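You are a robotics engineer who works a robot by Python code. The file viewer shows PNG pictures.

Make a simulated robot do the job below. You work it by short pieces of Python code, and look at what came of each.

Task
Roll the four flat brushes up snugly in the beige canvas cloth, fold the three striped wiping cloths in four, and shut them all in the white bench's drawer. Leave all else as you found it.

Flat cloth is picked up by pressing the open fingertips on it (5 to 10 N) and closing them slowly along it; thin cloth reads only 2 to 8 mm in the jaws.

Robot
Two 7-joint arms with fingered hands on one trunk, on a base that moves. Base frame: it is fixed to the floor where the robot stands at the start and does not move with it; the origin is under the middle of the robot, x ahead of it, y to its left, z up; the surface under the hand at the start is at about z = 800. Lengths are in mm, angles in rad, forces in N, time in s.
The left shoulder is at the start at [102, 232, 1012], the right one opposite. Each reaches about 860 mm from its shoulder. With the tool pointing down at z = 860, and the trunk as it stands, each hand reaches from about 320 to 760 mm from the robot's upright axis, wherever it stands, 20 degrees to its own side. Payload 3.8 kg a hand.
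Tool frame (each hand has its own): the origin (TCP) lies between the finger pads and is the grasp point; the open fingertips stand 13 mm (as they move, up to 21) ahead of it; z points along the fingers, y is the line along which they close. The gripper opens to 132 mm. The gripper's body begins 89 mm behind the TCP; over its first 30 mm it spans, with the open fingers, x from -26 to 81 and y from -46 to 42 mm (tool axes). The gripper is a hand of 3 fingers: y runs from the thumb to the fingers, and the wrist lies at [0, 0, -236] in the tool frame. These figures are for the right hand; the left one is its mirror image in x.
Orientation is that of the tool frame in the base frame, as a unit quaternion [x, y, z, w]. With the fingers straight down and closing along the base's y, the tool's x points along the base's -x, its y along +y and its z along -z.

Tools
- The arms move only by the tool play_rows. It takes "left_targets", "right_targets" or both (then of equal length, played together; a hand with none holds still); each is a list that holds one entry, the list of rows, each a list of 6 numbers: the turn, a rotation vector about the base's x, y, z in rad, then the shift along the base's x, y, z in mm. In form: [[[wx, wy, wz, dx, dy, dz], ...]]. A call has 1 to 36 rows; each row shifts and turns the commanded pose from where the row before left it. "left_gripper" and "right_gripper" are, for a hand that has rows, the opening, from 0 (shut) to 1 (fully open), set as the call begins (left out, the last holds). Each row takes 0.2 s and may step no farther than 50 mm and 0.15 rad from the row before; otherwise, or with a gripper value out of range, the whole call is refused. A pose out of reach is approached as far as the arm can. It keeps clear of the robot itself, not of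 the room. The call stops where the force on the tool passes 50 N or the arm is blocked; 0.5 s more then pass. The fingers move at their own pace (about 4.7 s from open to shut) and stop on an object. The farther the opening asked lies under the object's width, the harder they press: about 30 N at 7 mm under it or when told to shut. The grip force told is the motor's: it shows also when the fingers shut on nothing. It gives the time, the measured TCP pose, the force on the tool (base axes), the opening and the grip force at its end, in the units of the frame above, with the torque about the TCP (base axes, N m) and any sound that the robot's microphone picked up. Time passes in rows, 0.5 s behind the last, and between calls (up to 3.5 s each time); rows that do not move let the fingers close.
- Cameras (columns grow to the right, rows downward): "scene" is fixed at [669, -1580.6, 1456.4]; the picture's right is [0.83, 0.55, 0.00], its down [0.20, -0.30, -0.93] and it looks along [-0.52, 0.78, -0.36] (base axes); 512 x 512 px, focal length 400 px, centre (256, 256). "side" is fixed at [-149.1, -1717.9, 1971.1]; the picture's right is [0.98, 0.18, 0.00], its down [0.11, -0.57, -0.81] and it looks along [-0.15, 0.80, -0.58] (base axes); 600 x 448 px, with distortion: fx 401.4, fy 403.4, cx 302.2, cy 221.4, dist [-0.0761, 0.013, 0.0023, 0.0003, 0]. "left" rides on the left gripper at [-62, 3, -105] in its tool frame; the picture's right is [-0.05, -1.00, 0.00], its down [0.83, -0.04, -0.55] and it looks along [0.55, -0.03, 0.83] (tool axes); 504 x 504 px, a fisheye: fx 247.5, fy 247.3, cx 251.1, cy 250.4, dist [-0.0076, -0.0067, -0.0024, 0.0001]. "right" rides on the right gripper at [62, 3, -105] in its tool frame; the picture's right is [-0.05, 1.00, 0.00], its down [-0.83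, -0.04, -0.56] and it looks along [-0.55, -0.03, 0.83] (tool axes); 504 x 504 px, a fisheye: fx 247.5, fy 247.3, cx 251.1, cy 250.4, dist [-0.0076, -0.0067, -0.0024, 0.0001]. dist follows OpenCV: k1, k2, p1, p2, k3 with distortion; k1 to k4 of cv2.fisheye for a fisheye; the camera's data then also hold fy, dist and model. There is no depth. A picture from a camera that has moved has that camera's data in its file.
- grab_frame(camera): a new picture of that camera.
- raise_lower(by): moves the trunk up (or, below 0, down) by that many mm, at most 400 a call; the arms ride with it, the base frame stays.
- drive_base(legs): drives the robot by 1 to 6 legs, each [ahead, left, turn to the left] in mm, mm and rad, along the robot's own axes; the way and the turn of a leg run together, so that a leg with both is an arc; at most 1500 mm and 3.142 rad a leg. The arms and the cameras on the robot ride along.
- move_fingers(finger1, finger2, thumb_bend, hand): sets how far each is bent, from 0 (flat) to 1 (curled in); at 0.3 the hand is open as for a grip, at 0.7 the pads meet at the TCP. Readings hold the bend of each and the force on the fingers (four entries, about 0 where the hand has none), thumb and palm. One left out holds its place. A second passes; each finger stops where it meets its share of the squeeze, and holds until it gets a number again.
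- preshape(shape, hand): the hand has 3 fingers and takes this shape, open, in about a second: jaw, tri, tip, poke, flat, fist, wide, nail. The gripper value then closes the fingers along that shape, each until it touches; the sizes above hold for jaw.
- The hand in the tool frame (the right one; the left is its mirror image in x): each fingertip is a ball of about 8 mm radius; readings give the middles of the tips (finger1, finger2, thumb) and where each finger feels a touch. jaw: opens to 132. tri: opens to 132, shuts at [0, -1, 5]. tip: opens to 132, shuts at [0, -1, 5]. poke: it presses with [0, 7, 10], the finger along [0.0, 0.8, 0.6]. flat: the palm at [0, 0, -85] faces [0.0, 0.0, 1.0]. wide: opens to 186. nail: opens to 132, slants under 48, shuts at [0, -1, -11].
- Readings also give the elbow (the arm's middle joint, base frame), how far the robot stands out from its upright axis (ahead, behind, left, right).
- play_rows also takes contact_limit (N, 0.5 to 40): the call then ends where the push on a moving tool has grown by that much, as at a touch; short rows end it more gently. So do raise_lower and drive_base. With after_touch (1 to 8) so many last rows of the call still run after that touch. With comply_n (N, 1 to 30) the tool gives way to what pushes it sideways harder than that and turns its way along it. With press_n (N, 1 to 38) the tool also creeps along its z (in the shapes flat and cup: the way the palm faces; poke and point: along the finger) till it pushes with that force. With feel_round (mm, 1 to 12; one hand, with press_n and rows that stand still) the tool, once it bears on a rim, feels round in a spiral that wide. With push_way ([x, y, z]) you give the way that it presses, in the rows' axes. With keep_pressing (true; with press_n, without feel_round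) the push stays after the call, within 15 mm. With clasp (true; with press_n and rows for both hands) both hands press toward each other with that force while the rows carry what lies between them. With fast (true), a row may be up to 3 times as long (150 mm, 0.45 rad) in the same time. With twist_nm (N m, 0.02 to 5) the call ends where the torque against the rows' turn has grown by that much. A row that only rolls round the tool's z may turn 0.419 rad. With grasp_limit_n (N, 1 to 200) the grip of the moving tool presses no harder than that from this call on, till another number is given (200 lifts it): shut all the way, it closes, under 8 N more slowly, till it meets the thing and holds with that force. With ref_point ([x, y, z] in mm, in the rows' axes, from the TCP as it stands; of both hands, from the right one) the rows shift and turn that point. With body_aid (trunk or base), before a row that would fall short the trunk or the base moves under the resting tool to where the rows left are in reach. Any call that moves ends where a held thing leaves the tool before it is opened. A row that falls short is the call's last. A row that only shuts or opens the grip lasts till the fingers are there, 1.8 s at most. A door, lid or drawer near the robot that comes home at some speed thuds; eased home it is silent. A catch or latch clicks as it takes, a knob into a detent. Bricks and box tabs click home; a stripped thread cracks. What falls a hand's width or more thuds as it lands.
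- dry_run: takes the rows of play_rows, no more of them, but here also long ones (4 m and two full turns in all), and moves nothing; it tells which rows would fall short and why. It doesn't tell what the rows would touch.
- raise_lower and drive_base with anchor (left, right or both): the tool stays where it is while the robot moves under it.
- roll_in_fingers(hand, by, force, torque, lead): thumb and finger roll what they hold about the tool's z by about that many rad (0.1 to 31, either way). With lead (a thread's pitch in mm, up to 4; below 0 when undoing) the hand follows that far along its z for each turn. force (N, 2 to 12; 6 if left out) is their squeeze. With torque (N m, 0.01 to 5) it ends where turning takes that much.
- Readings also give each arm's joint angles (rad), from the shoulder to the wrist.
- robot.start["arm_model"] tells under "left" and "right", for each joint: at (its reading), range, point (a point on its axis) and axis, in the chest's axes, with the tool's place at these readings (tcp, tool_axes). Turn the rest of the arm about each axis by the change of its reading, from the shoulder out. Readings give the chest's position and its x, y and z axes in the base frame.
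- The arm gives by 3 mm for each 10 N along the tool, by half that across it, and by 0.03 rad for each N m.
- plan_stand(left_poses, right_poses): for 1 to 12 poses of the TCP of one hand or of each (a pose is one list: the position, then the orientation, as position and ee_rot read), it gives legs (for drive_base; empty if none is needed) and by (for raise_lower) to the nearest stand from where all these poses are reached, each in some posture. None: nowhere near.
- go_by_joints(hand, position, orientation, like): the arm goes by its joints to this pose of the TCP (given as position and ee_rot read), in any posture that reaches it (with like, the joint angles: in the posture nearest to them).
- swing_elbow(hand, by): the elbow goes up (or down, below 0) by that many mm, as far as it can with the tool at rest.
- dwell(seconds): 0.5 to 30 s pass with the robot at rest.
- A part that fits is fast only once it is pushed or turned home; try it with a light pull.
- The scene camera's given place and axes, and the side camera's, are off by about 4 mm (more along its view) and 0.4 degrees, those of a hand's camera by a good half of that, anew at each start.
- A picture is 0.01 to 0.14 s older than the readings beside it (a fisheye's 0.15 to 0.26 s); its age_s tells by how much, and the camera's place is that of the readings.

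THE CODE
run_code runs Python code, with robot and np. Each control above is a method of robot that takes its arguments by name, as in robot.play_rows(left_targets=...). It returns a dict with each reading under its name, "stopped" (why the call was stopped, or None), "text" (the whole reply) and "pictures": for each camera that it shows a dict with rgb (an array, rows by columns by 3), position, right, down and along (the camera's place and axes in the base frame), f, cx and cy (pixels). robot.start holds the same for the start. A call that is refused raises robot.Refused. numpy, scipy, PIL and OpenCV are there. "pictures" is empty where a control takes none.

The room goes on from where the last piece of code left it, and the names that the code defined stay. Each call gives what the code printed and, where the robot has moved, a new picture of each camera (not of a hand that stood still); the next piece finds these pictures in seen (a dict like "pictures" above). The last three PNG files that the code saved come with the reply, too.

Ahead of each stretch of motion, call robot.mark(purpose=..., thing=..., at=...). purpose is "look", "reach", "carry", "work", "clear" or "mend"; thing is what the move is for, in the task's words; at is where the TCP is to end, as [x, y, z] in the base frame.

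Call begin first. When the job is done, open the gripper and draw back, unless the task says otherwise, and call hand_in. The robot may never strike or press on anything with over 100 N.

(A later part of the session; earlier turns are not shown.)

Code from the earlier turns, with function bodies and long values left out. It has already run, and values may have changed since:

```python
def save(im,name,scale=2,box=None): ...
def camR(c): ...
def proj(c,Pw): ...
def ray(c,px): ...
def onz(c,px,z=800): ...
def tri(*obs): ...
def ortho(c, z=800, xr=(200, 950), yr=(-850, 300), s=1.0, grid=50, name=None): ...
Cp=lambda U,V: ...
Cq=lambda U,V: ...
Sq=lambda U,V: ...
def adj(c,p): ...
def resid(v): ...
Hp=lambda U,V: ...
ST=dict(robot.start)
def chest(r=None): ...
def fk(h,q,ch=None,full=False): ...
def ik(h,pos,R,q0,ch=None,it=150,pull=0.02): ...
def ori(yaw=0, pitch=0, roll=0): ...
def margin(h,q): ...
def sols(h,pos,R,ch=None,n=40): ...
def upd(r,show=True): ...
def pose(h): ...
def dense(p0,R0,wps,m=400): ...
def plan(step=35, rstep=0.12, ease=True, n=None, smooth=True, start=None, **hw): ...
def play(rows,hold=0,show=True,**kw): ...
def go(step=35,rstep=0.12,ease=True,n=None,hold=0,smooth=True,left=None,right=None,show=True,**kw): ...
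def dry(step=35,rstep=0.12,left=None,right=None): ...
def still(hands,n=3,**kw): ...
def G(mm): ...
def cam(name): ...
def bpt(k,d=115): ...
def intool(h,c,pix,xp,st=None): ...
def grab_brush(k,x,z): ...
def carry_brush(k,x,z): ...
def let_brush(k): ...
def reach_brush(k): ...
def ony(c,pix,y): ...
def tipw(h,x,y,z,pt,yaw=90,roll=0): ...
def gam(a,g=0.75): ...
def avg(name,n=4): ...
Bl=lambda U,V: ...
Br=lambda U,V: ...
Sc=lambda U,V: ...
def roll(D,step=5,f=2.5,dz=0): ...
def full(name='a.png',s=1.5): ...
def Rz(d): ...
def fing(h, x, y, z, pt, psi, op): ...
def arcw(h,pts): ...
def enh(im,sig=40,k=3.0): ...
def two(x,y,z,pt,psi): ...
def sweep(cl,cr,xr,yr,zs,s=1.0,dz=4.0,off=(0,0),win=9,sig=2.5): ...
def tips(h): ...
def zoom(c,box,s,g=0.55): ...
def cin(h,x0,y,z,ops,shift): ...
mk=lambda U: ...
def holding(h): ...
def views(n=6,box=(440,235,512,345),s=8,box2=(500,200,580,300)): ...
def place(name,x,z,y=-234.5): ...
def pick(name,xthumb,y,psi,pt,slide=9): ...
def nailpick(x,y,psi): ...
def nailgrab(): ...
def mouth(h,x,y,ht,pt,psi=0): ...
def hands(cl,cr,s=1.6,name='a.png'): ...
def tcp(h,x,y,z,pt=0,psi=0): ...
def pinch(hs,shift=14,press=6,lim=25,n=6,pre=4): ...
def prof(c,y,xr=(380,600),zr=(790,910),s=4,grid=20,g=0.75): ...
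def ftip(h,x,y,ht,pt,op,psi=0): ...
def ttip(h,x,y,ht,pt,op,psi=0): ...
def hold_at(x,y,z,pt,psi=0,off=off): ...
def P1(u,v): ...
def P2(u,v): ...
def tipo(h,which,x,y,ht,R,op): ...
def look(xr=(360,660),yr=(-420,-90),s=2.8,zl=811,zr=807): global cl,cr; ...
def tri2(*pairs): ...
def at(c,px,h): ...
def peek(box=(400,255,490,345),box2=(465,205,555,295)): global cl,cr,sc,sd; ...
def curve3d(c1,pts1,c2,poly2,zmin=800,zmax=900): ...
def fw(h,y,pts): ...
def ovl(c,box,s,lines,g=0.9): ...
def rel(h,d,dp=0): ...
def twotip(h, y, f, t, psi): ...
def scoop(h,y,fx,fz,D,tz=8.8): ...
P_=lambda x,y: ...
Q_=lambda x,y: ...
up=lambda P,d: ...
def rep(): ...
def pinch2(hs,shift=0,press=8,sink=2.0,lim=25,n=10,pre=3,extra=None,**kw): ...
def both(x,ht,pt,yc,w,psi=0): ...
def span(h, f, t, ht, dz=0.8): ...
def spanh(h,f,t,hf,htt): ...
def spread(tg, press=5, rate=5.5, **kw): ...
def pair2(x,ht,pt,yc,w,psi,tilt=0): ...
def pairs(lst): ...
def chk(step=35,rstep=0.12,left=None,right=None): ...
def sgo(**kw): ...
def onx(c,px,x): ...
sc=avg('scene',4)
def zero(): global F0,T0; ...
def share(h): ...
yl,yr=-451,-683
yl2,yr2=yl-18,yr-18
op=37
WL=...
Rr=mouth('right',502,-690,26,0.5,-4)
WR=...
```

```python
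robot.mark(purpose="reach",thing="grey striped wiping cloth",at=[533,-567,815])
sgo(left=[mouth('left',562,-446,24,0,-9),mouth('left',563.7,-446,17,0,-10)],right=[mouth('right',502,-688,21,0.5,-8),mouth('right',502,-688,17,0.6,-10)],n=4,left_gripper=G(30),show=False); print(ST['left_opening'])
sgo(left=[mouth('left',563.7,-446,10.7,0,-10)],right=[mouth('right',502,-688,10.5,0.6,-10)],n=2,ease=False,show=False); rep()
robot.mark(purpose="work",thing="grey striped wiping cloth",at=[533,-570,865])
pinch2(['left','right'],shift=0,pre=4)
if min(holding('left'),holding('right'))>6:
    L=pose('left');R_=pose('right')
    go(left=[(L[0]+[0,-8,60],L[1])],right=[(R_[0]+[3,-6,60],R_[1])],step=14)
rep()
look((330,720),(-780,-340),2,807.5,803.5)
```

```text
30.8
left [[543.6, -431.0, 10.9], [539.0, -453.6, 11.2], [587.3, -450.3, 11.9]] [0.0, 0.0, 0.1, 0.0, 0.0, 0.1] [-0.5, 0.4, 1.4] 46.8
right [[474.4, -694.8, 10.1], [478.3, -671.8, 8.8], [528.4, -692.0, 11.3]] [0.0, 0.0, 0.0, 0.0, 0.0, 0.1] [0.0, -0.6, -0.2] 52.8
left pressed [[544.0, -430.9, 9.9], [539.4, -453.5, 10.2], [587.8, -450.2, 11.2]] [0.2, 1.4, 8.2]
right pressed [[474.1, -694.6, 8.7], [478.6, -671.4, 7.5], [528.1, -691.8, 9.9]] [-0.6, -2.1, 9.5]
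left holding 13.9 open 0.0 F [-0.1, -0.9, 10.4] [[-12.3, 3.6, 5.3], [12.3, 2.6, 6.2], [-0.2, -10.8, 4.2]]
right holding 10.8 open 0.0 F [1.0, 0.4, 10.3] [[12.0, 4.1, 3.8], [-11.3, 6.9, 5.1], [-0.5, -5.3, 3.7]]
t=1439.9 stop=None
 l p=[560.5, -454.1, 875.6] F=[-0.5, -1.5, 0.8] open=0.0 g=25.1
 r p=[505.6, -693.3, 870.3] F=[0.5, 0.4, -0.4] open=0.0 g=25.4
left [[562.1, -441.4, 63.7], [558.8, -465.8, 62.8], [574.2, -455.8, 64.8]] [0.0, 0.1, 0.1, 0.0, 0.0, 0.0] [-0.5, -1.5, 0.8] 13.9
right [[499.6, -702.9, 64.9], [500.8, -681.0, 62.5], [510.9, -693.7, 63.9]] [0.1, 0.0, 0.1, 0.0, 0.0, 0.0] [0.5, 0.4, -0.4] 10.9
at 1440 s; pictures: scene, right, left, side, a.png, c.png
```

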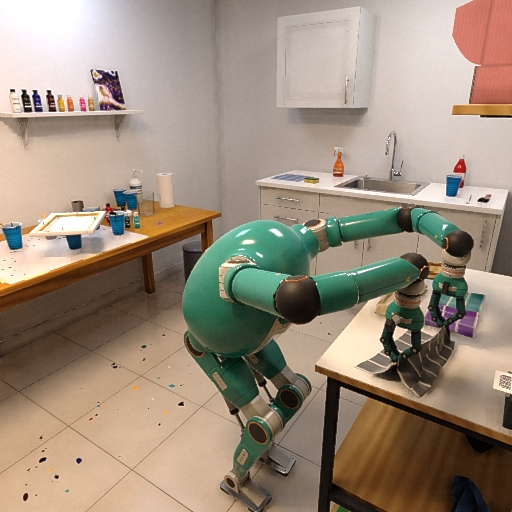

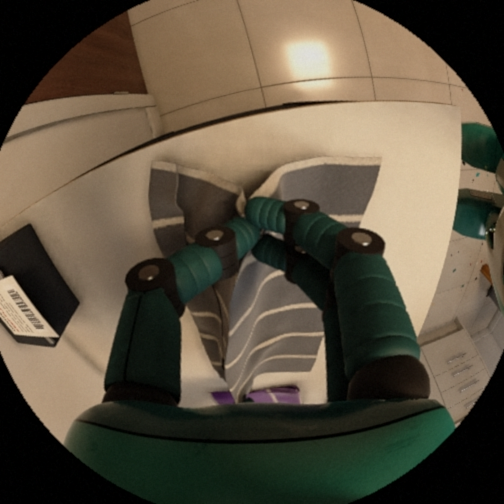

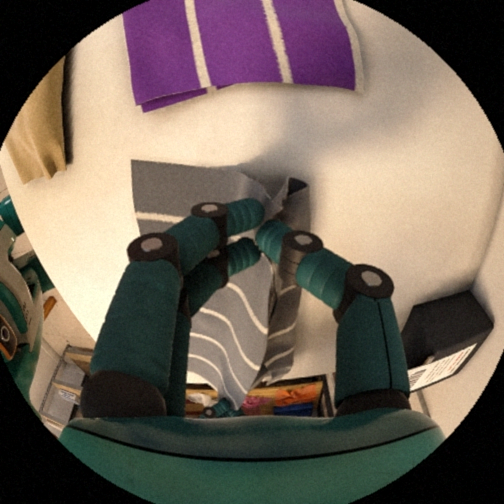

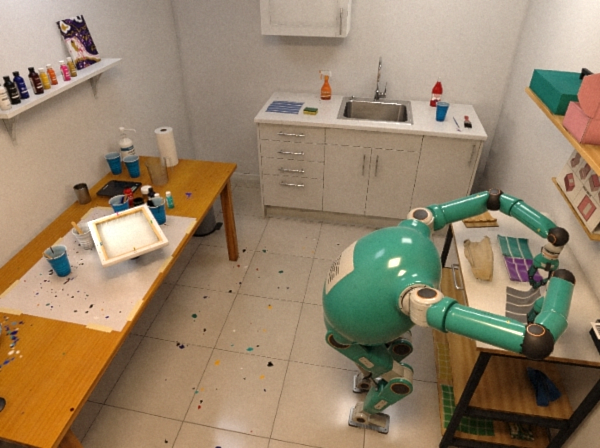

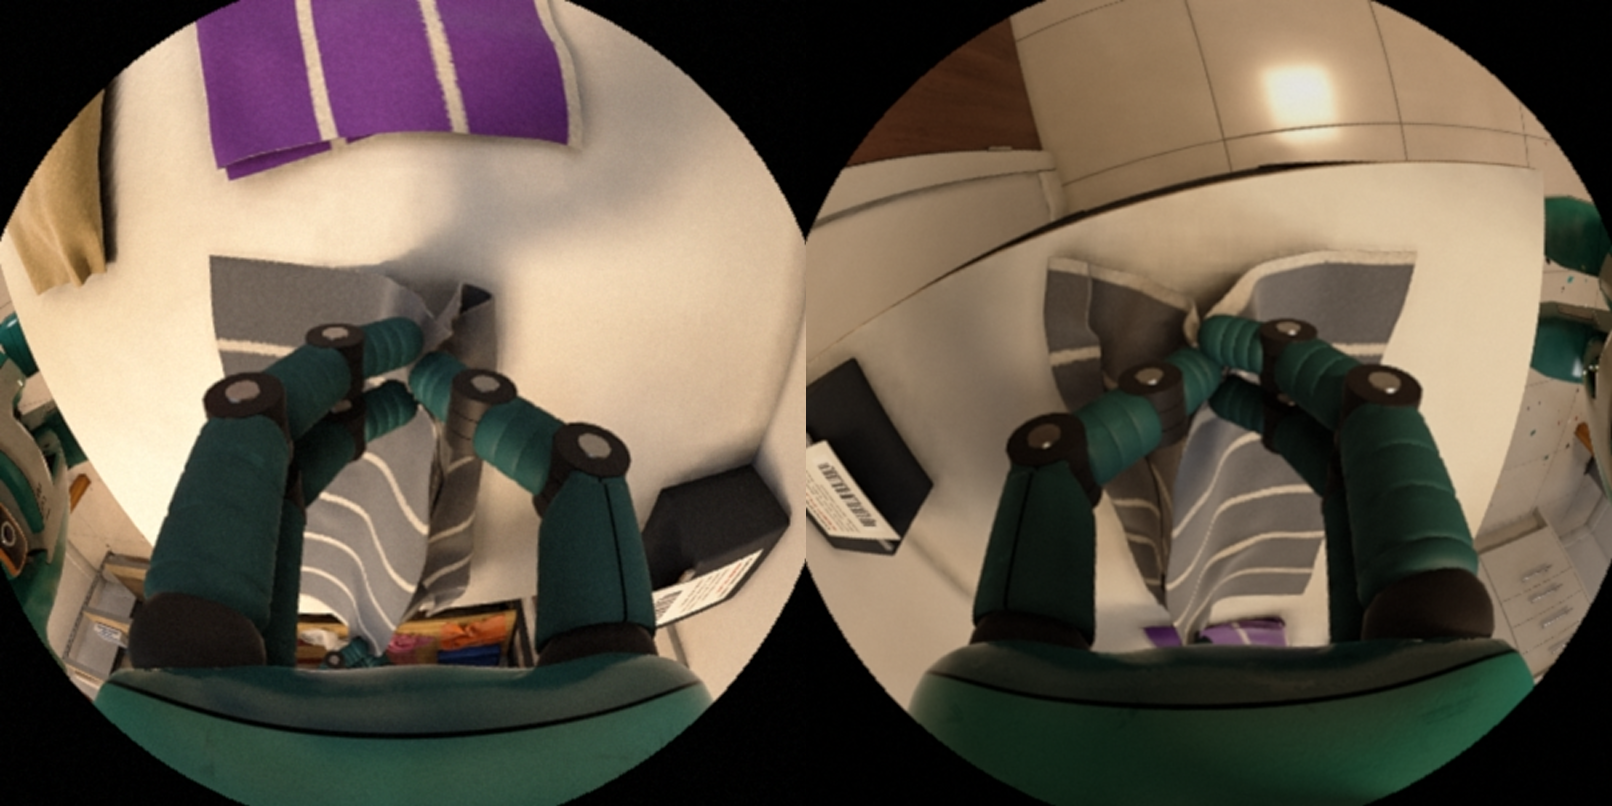

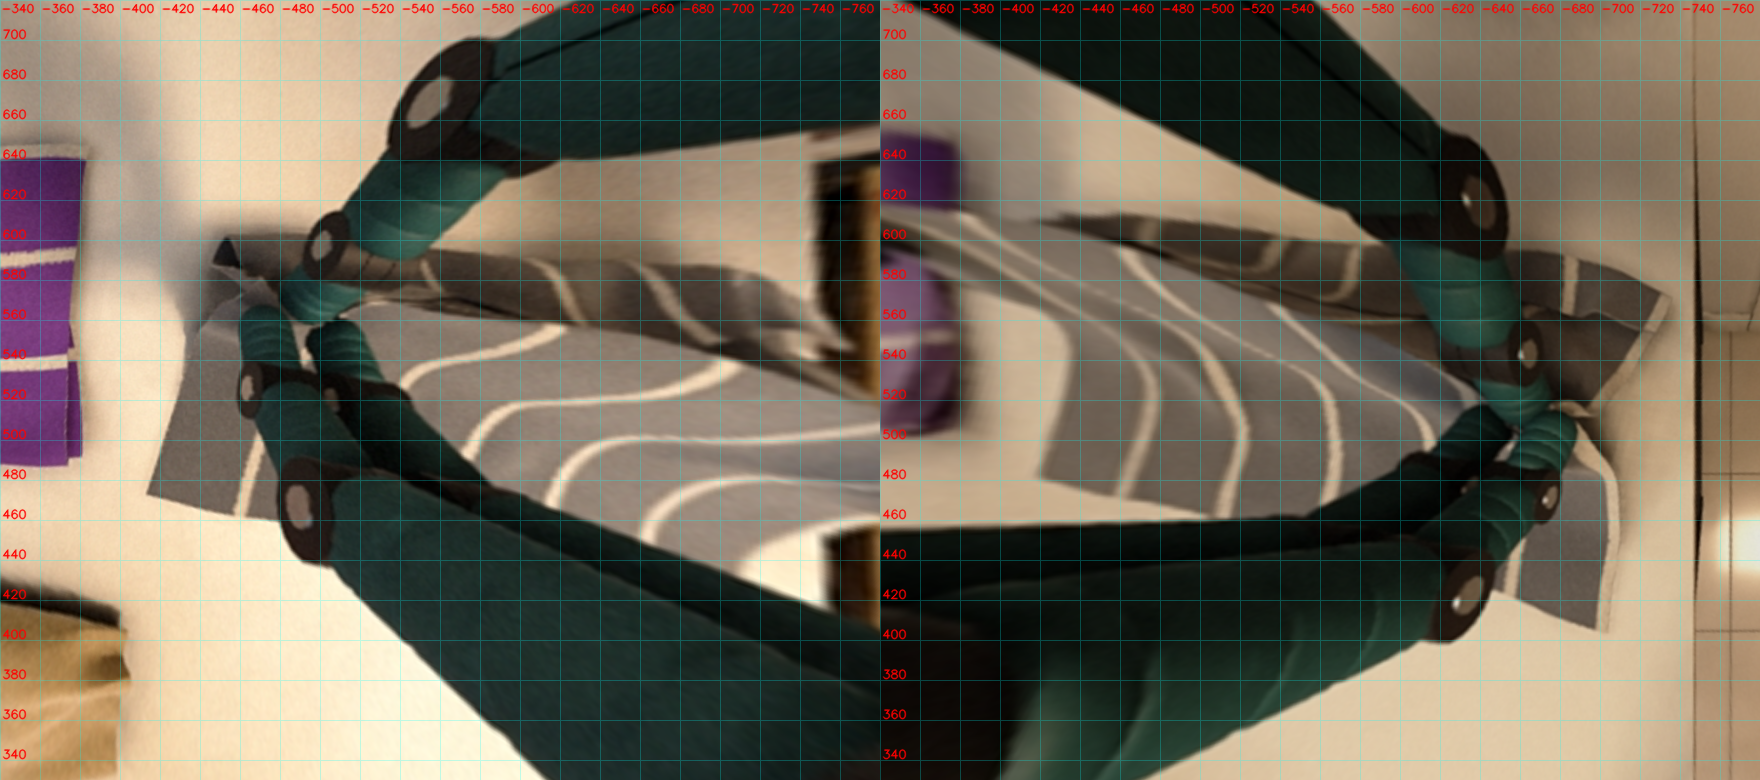

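```python
robot.mark(purpose="work",thing="grey striped wiping cloth",at=[290,-570,970])
yc=-570
W1=[(510,150,-2,-573,245,-8),(410,180,-8,yc,245,-2),(290,168,-15,yc,245,0)]
sgo(**pairs(W1),step=28,hold=2); rep()
peek((290,240,410,390),(400,200,580,380))
```

```text
t=1443.1 stop=None
 l p=[288.0, -447.2, 979.1] F=[-0.3, -0.6, 0.7] open=0.0 g=25.1
 r p=[290.9, -692.9, 974.7] F=[0.1, 0.1, -0.5] open=0.0 g=24.5
left [[286.2, -434.9, 168.3], [286.9, -459.3, 168.9], [300.4, -447.0, 165.7]] [0.0, 0.0, 0.0, 0.0, 0.1, 0.0] [-0.3, -0.6, 0.7] 14.1
right [[286.1, -705.0, 169.8], [282.9, -681.6, 168.9], [295.1, -692.4, 167.0]] [0.0, 0.0, 0.0, 0.0, 0.0, 0.1] [0.1, 0.1, -0.5] 10.8
at 1445 s; pictures: scene, right, left, side, a.png, b.png
```

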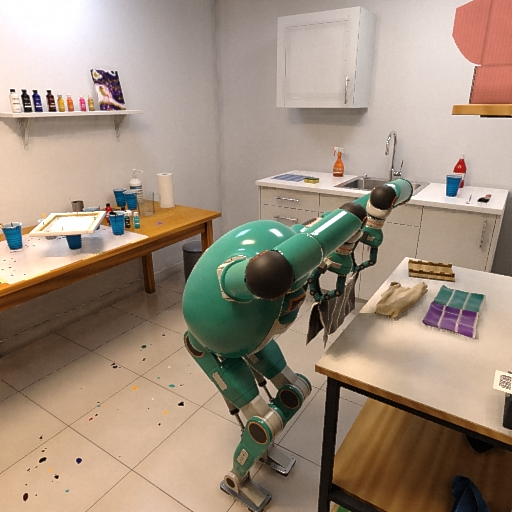

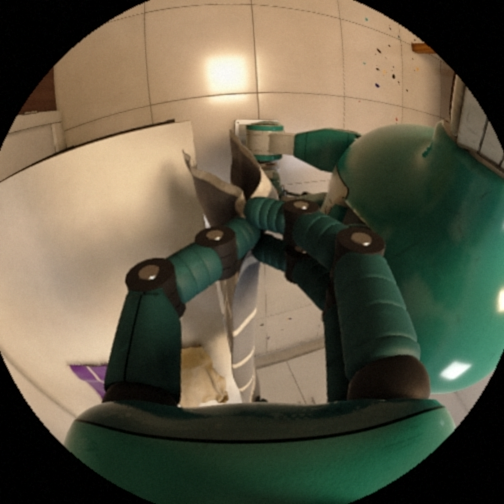

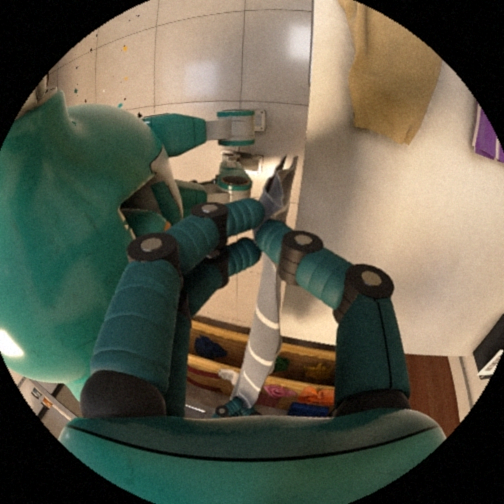

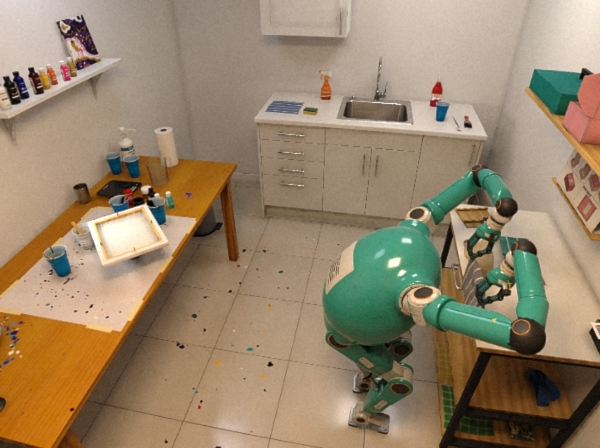

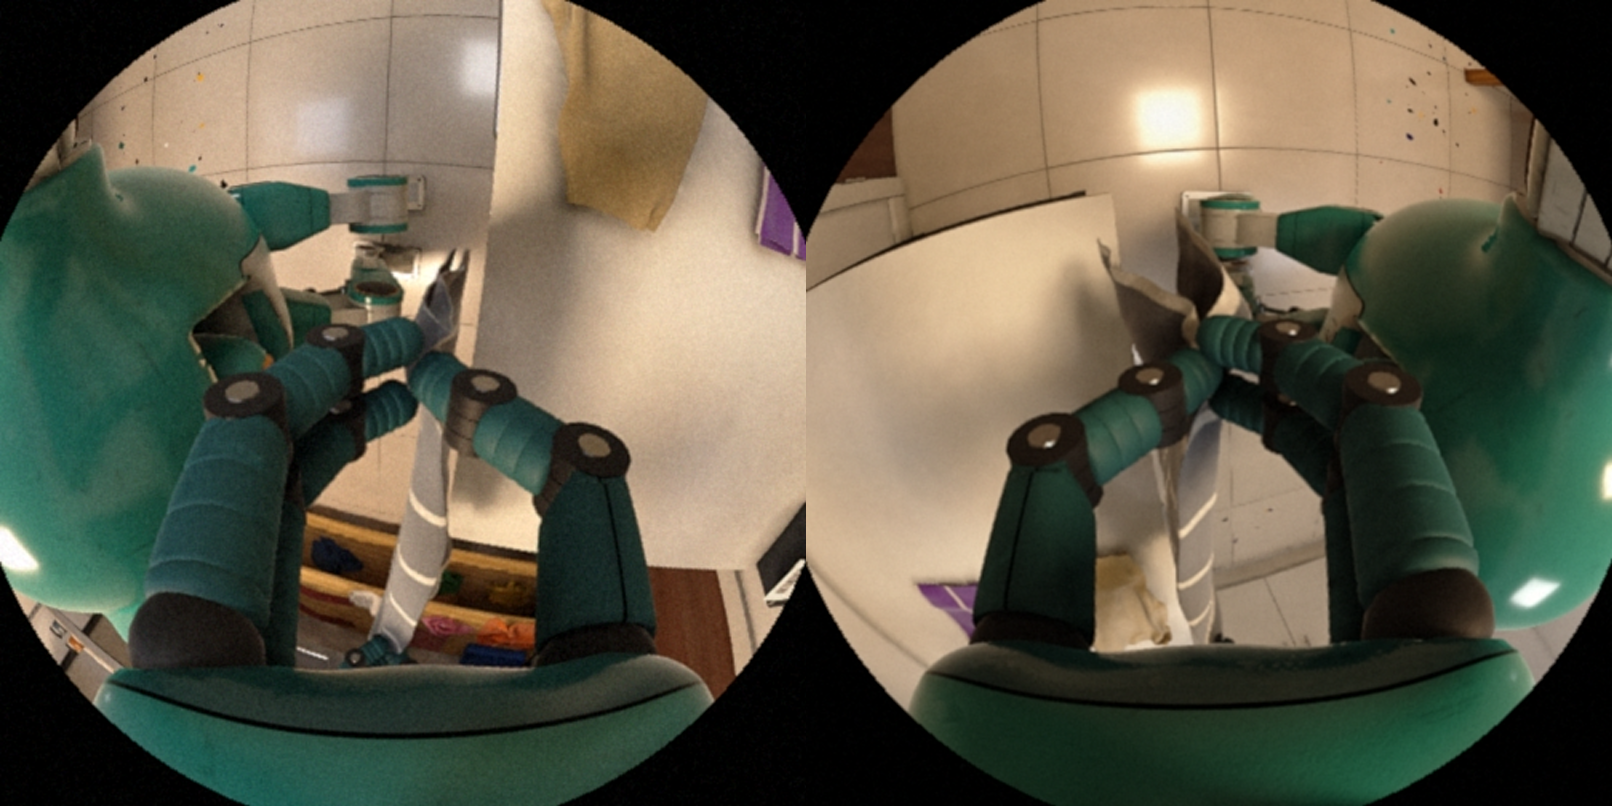

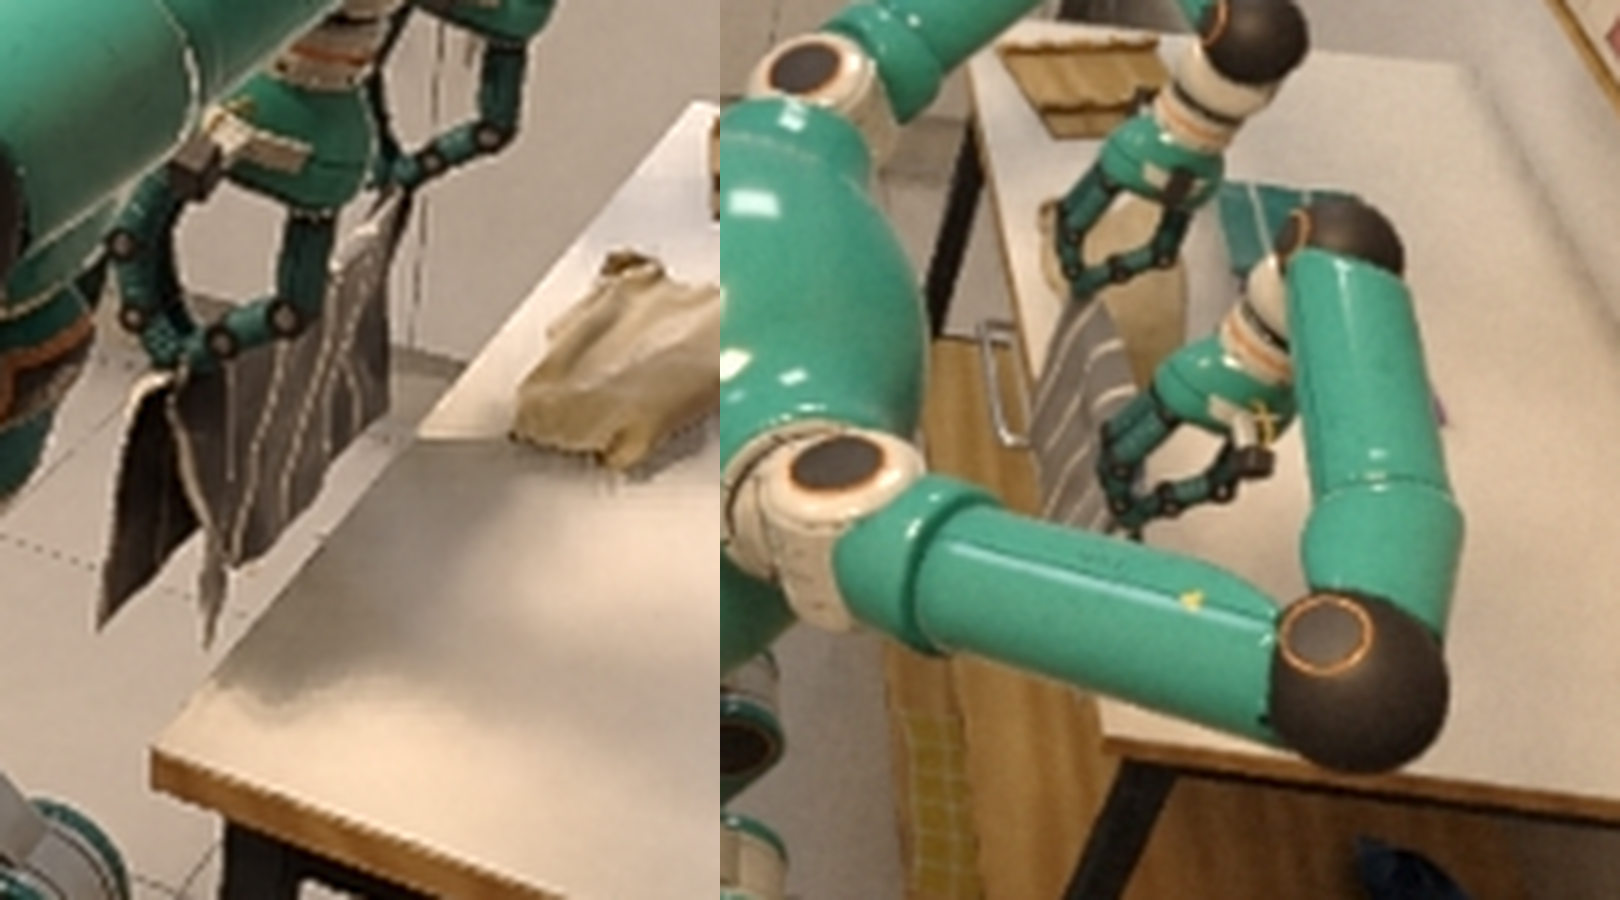

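```python
robot.mark(purpose="work",thing="grey striped wiping cloth",at=[495,-570,825])
W2=[(268,155,-16,yc,246),(270,108,-18,yc,246),(338,66,-20,yc,246),(430,35,-24,yc,246),(495,19,-25,yc,246)]
sgo(**pairs(W2),step=22,hold=1); rep()
look((290,620),(-780,-340),2,808.5,804.5)
```

```text
t=1448.6 stop=None
 l p=[493.9, -447.2, 829.5] F=[-0.6, -0.3, 0.9] open=0.0 g=25.1
 r p=[497.3, -692.8, 826.0] F=[0.1, -0.2, -0.3] open=0.0 g=25.0
left [[491.4, -434.9, 19.6], [492.3, -459.3, 20.1], [504.9, -447.0, 14.5]] [0.0, 0.0, 0.1, 0.0, 0.0, 0.1] [-0.6, -0.3, 0.9] 14.1
right [[492.3, -704.9, 21.9], [488.9, -681.5, 21.6], [500.6, -692.3, 17.7]] [0.1, 0.1, 0.1, 0.0, 0.0, 0.0] [0.1, -0.2, -0.3] 10.8
at 1449 s; pictures: scene, right, left, side, a.png, c.png
```

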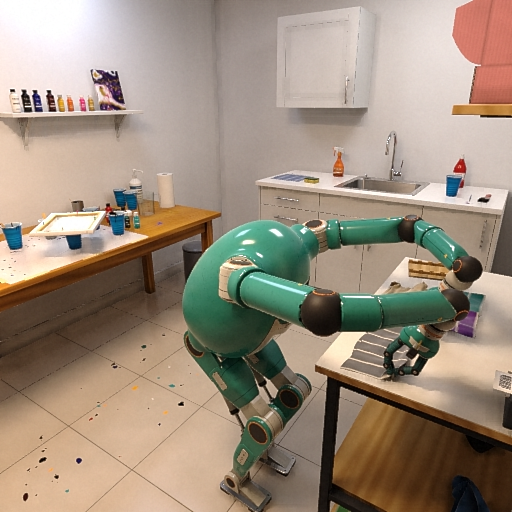

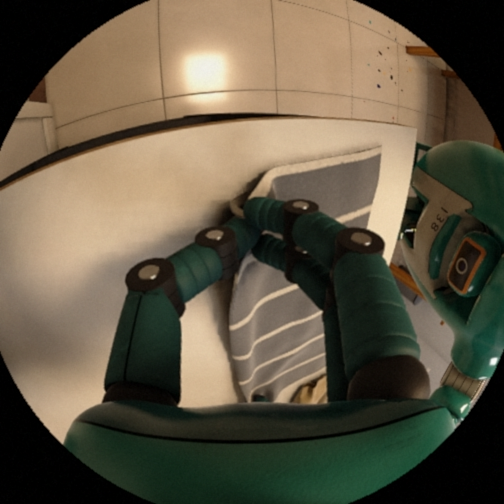

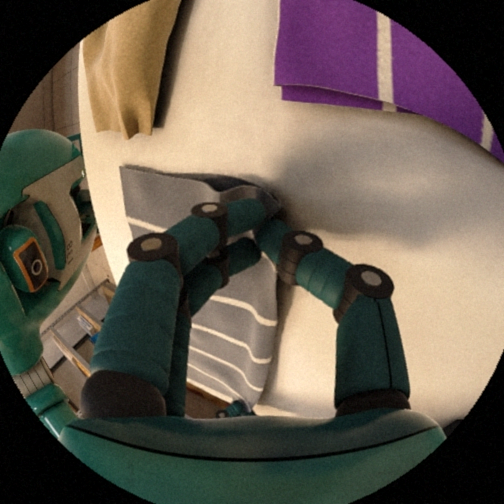

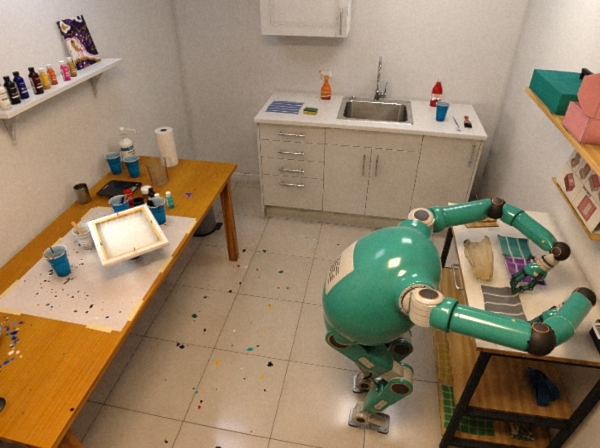

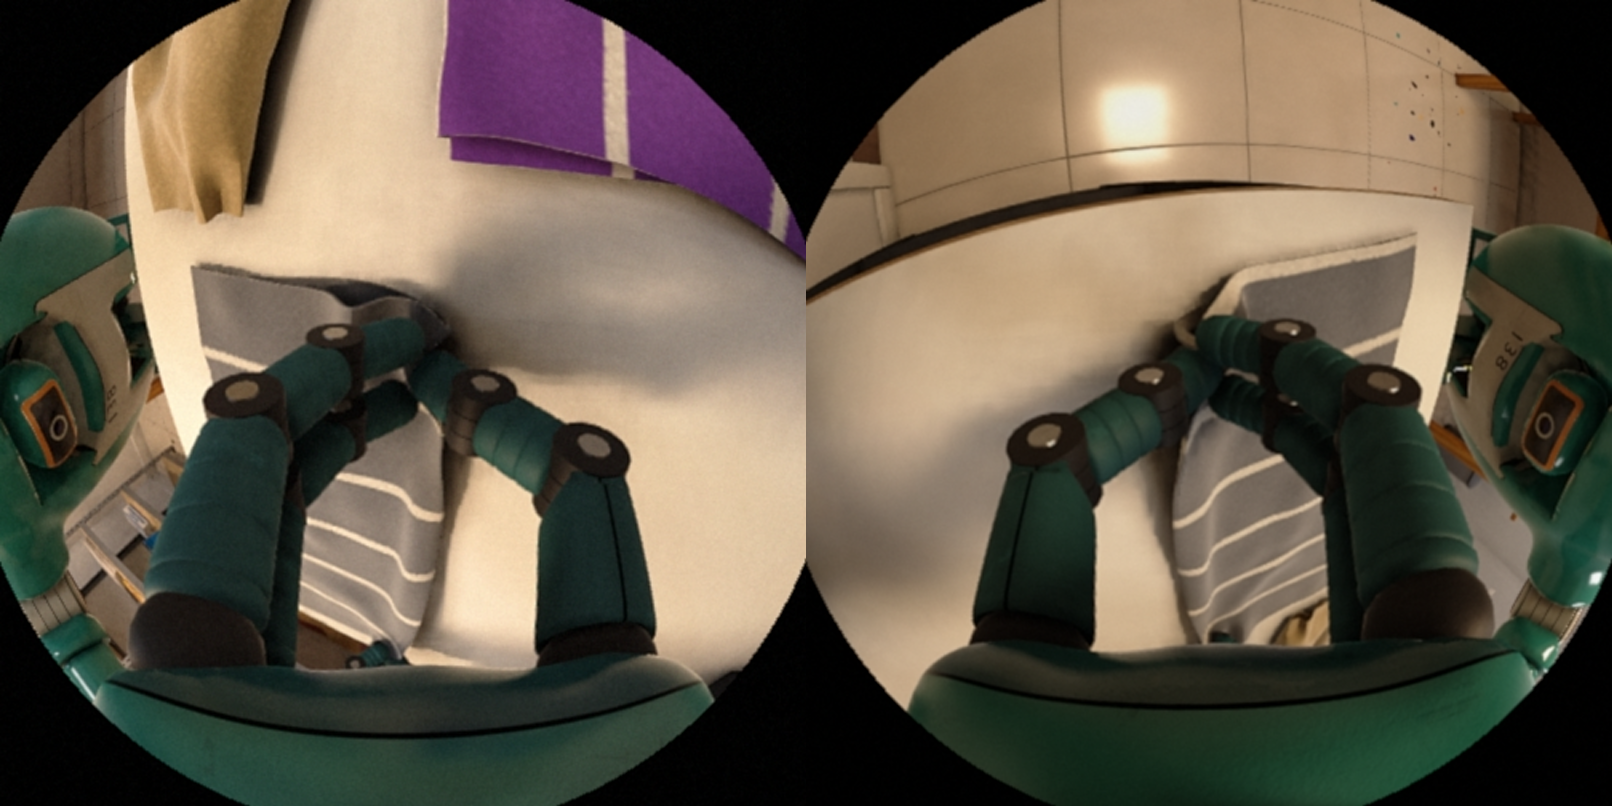

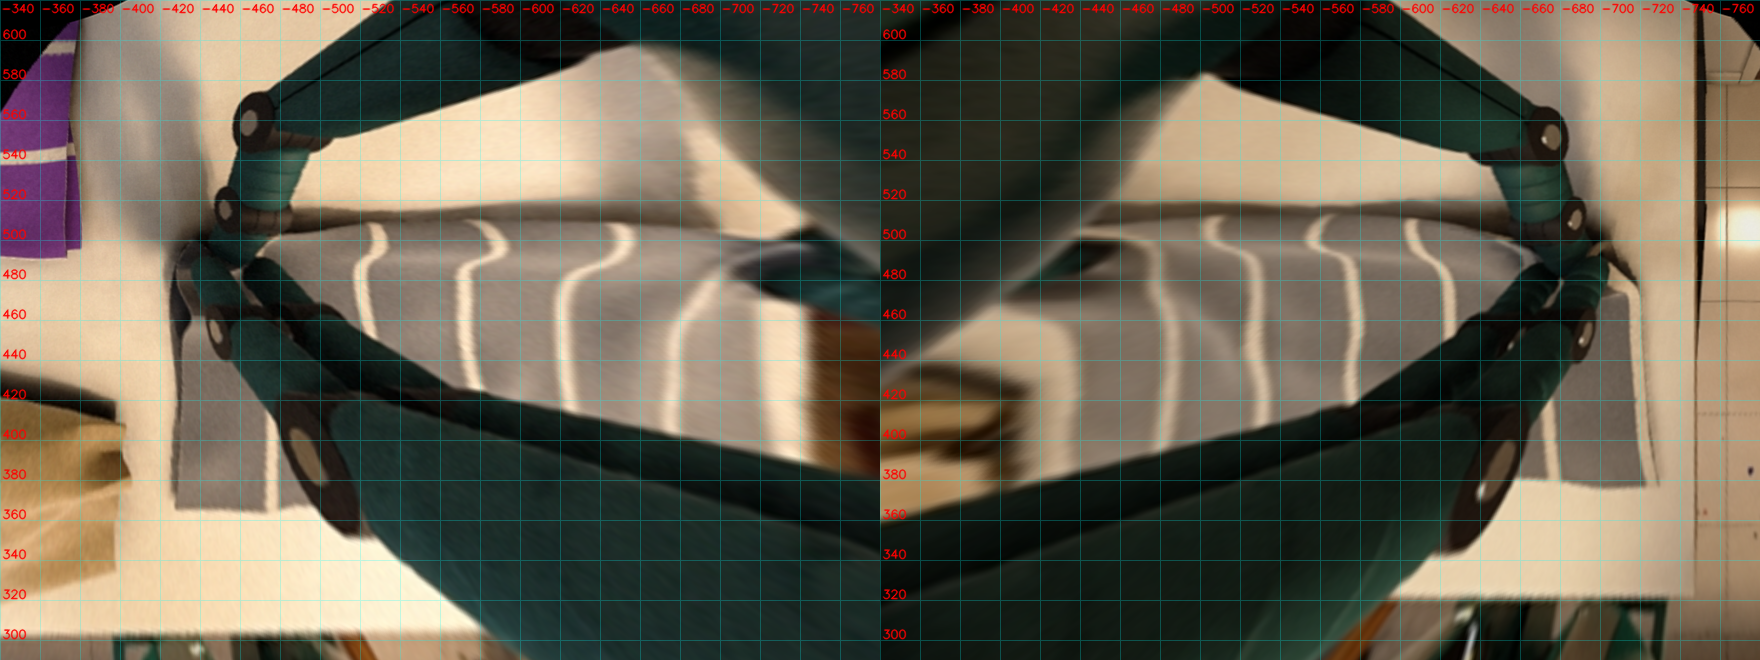

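```python
robot.mark(purpose="reach",thing="grey striped wiping cloth",at=[446,-574,875])
sgo(**pairs([(505,23,-22,yc,246),(516,33,-16,yc,246)]),n=7,ease=False,left_gripper=G(36),right_gripper=G(36),show=False); print(ST['stopped']); rep()
W=[(510,65,-8,yc,238,-8),(475,85,0,-572,180,-48),(446,68,0,-574,112,-90,0.8)]
sgo(**pairs(W),step=30,rstep=0.14,hold=1); rep()
look((290,620),(-780,-340),2,808.5,804.5)
```

```text
None
left [[491.3, -435.0, 40.9], [490.8, -459.2, 41.1], [542.3, -446.6, 27.3]] [0.0, 0.0, 0.1, 0.0, 0.0, 0.1] [-0.5, 0.4, 0.5] 53.0
right [[491.6, -704.9, 40.7], [490.2, -681.1, 40.3], [542.3, -693.4, 26.5]] [0.0, 0.0, 0.0, 0.0, 0.1, 0.0] [0.2, -0.8, -0.3] 53.3
t=1453.7 stop=None
 l p=[498.8, -574.0, 878.8] F=[-0.6, 0.5, 0.6] open=36.2 g=0.0
 r p=[389.3, -574.1, 876.1] F=[0.0, -0.8, -0.5] open=37.2 g=0.1
left [[513.6, -548.0, 67.1], [489.4, -547.5, 67.3], [501.9, -600.8, 68.1]] [0.0, 0.0, 0.0, 0.0, 0.0, 0.0] [-0.6, 0.5, 0.6] 53.0
right [[377.5, -548.7, 68.8], [401.3, -547.5, 68.5], [388.9, -601.4, 69.0]] [0.1, 0.1, 0.0, 0.0, 0.0, 0.0] [0.0, -0.8, -0.5] 53.3
at 1454 s; pictures: scene, right, left, side, a.png, c.png
```

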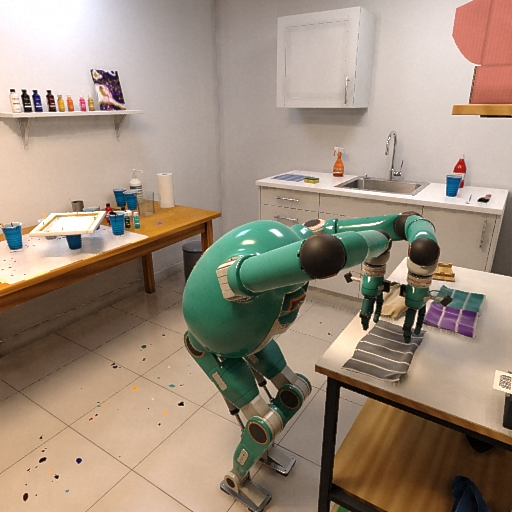

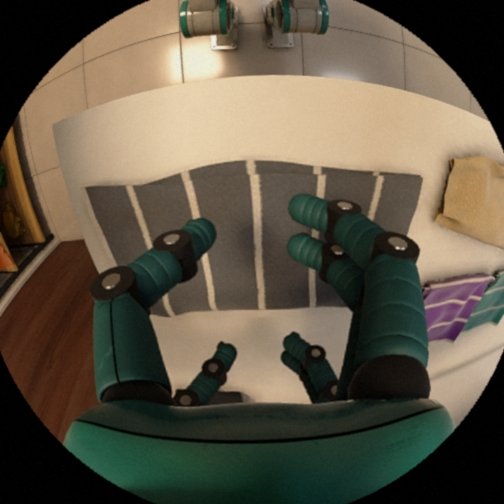

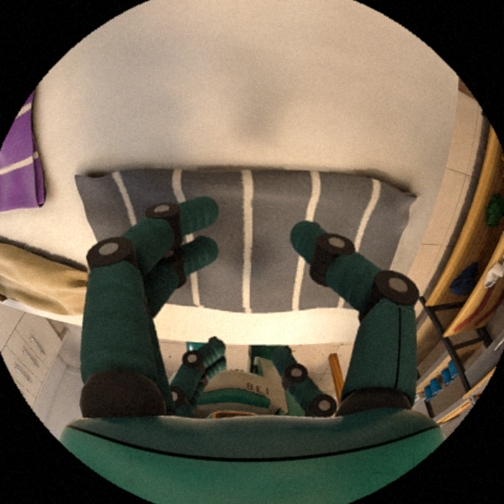

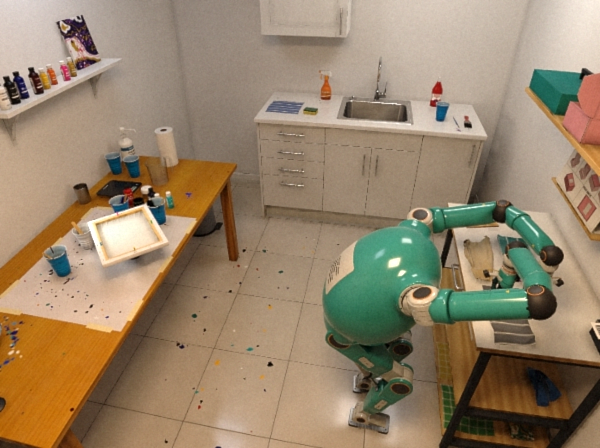

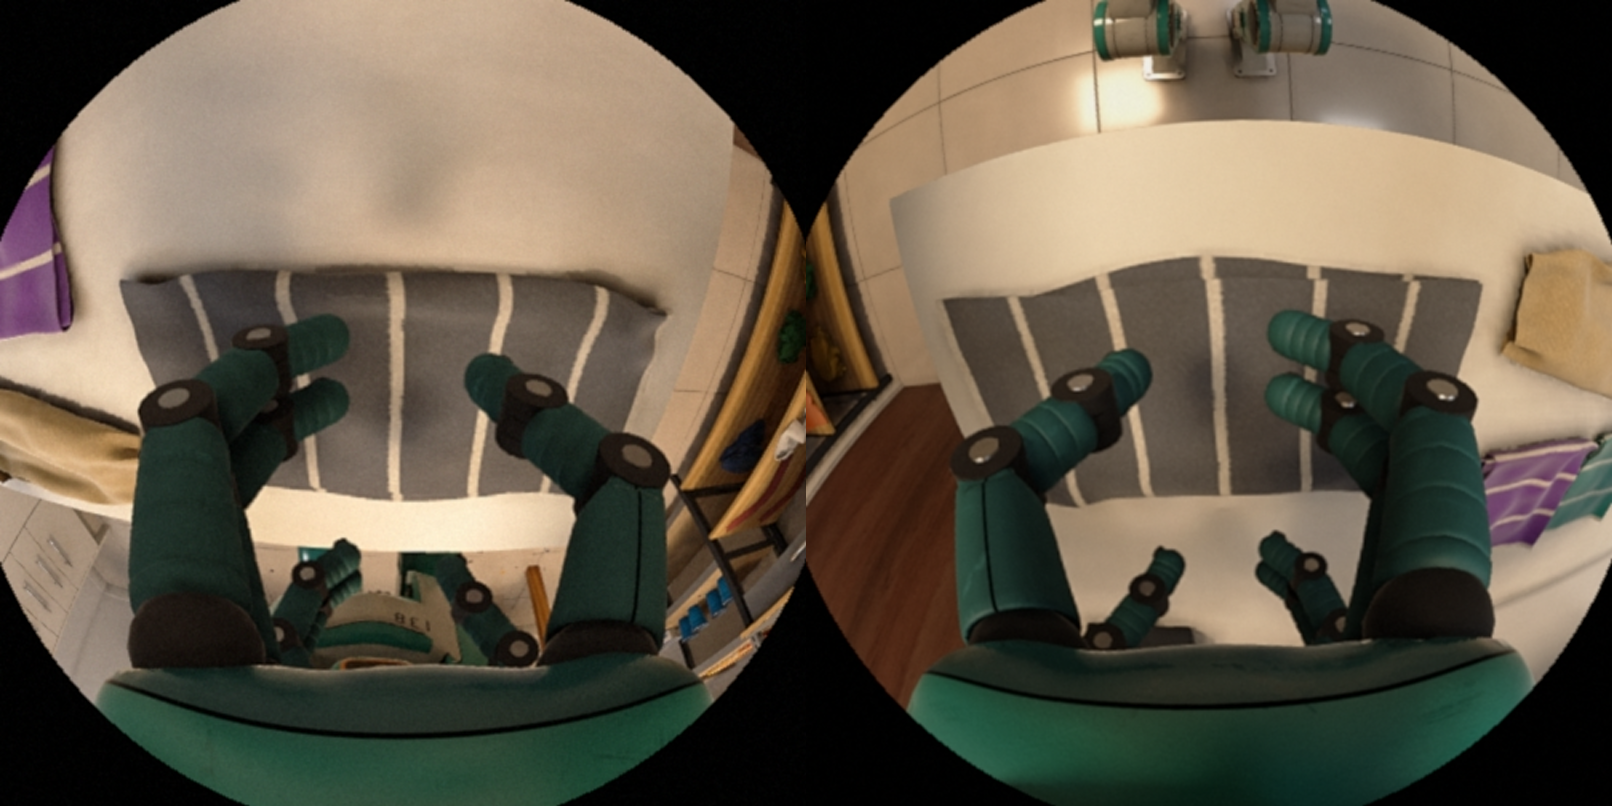

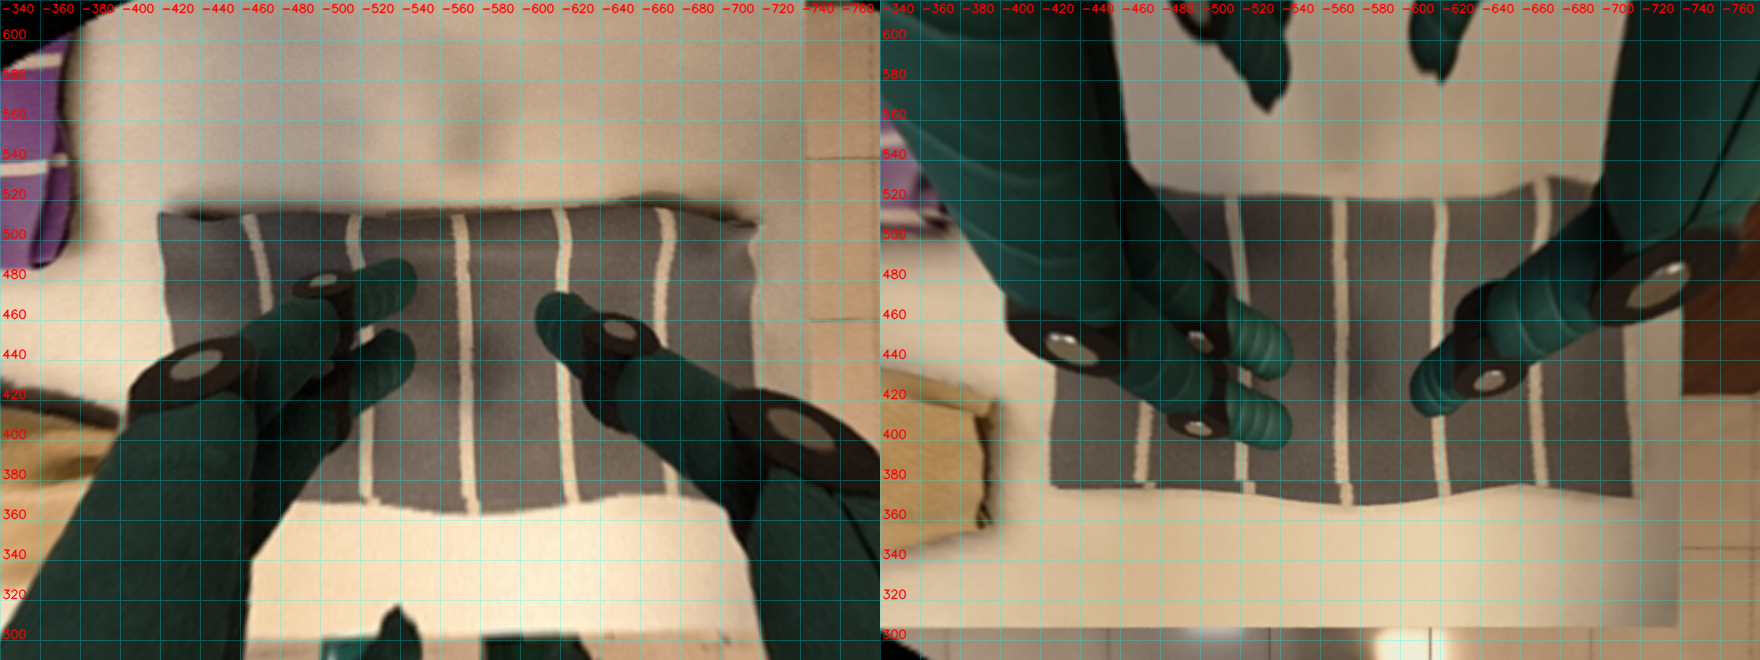

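```python
robot.mark(purpose="reach",thing="grey striped wiping cloth",at=[448,-573,815])
sgo(**pairs([(447,30,0,-573,108,-90,1.0),(448,11,0,-573,105,-90,1.5)]),step=20,show=False); rep()
robot.mark(purpose="work",thing="grey striped wiping cloth",at=[448,-573,860])
pinch2(['left','right'],shift=0,pre=4)
if min(holding('left'),holding('right'))>6:
    go(left=[up(pose('left'),50)],right=[up(pose('right'),50)],step=14)
rep()
peek((335,280,445,390),(440,230,580,360))
W1=[(450,130,0,-570,105,-86,1.5),(470,185,3,-550,105,-50,1.5),(505,178,14,-505,105,-8,1.5),(510,148,20,-497,105,0,1.5)]
for xe,pe in((305,14),(305,8),(305,3)):
    W3=[(470,128,20,-497,105,0,1.5),(400,88,17,-497,105,0,1.5),(340,46,pe+1,-497,105,0,1.5),(xe,22,pe,-497,105,0,1.5),(xe-6,40,pe-4,-497,108,0,1.5)]
    print(xe,pe,chk(step=45,rstep=0.14,**pairs(W1+W3)))
```

```text
left [[512.6, -547.2, 10.9], [488.4, -546.7, 11.5], [501.1, -600.0, 12.3]] [0.1, 0.0, 0.0, 0.0, 0.0, 0.0] [-0.7, -0.2, 0.7] 53.0
right [[383.6, -547.1, 10.7], [407.4, -545.9, 10.7], [395.2, -599.8, 11.3]] [0.1, 0.0, 0.0, 0.0, 0.0, 0.1] [0.1, -0.6, 0.4] 53.3
left pressed [[512.4, -547.7, 9.0], [488.2, -547.2, 9.5], [501.0, -600.5, 10.2]] [-0.3, 1.0, 7.9]
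right pressed [[383.9, -547.1, 10.0], [407.7, -545.9, 10.1], [395.5, -599.8, 10.4]] [-0.2, -0.2, 8.3]
left holding 17.1 open 8.7 F [-1.4, 0.4, 9.3] [[-11.7, 9.2, 3.9], [11.9, 5.1, 3.9], [-0.4, -10.0, 1.9]]
right holding 18.8 open 0.9 F [-0.3, -1.0, 12.4] [[12.5, 5.5, 4.8], [-11.8, 3.7, 6.0], [0.4, -14.2, 4.2]]
t=1463.0 stop=None
 l p=[497.2, -573.1, 865.3] F=[-0.5, 0.2, 0.3] open=8.3 g=25.2
 r p=[395.7, -573.0, 862.1] F=[0.1, -0.7, -0.4] open=0.5 g=24.5
left [[512.4, -563.0, 55.1], [488.3, -567.6, 54.5], [500.6, -583.1, 56.8]] [0.1, 0.0, 0.1, 0.0, 0.1, 0.0] [-0.5, 0.2, 0.3] 17.8
right [[383.3, -567.5, 54.3], [407.7, -569.3, 53.7], [395.7, -585.6, 55.5]] [0.1, 0.0, 0.0, 0.0, 0.0, 0.1] [0.1, -0.7, -0.4] 17.2
DRY: left hand would fall short: row 19, 20 (row 19: joint 4 at its end (1 is at the shoulder); short by 42.0 mm and 0.017 rad; another posture of the arm reaches the last pose; with body_aid the robot looks for a place from which the rows are in reach)
left fingertips at the last pose, as now bent (base frame): [[287.0, -431.0, 847.0], [291.0, -455.0, 846.0], [306.0, -443.0, 851.0]]
right fingertips a
305 14 False
DRY: left hand would fall short: row 19, 20 (row 19: joint 4 at its end (1 is at the shoulder); short by 17.0 mm and 0.017 rad; another posture of the arm reaches the last pose; with body_aid the robot looks for a place from which the rows are in reach)
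left fingertips at the last pose, as now bent (base frame): [[287.0, -431.0, 848.0], [291.0, -455.0, 846.0], [306.0, -443.0, 850.0]]
right fingertips a
305 8 False
305 3 True
at 1463 s; pictures: scene, right, left, side, a.png, b.png
```

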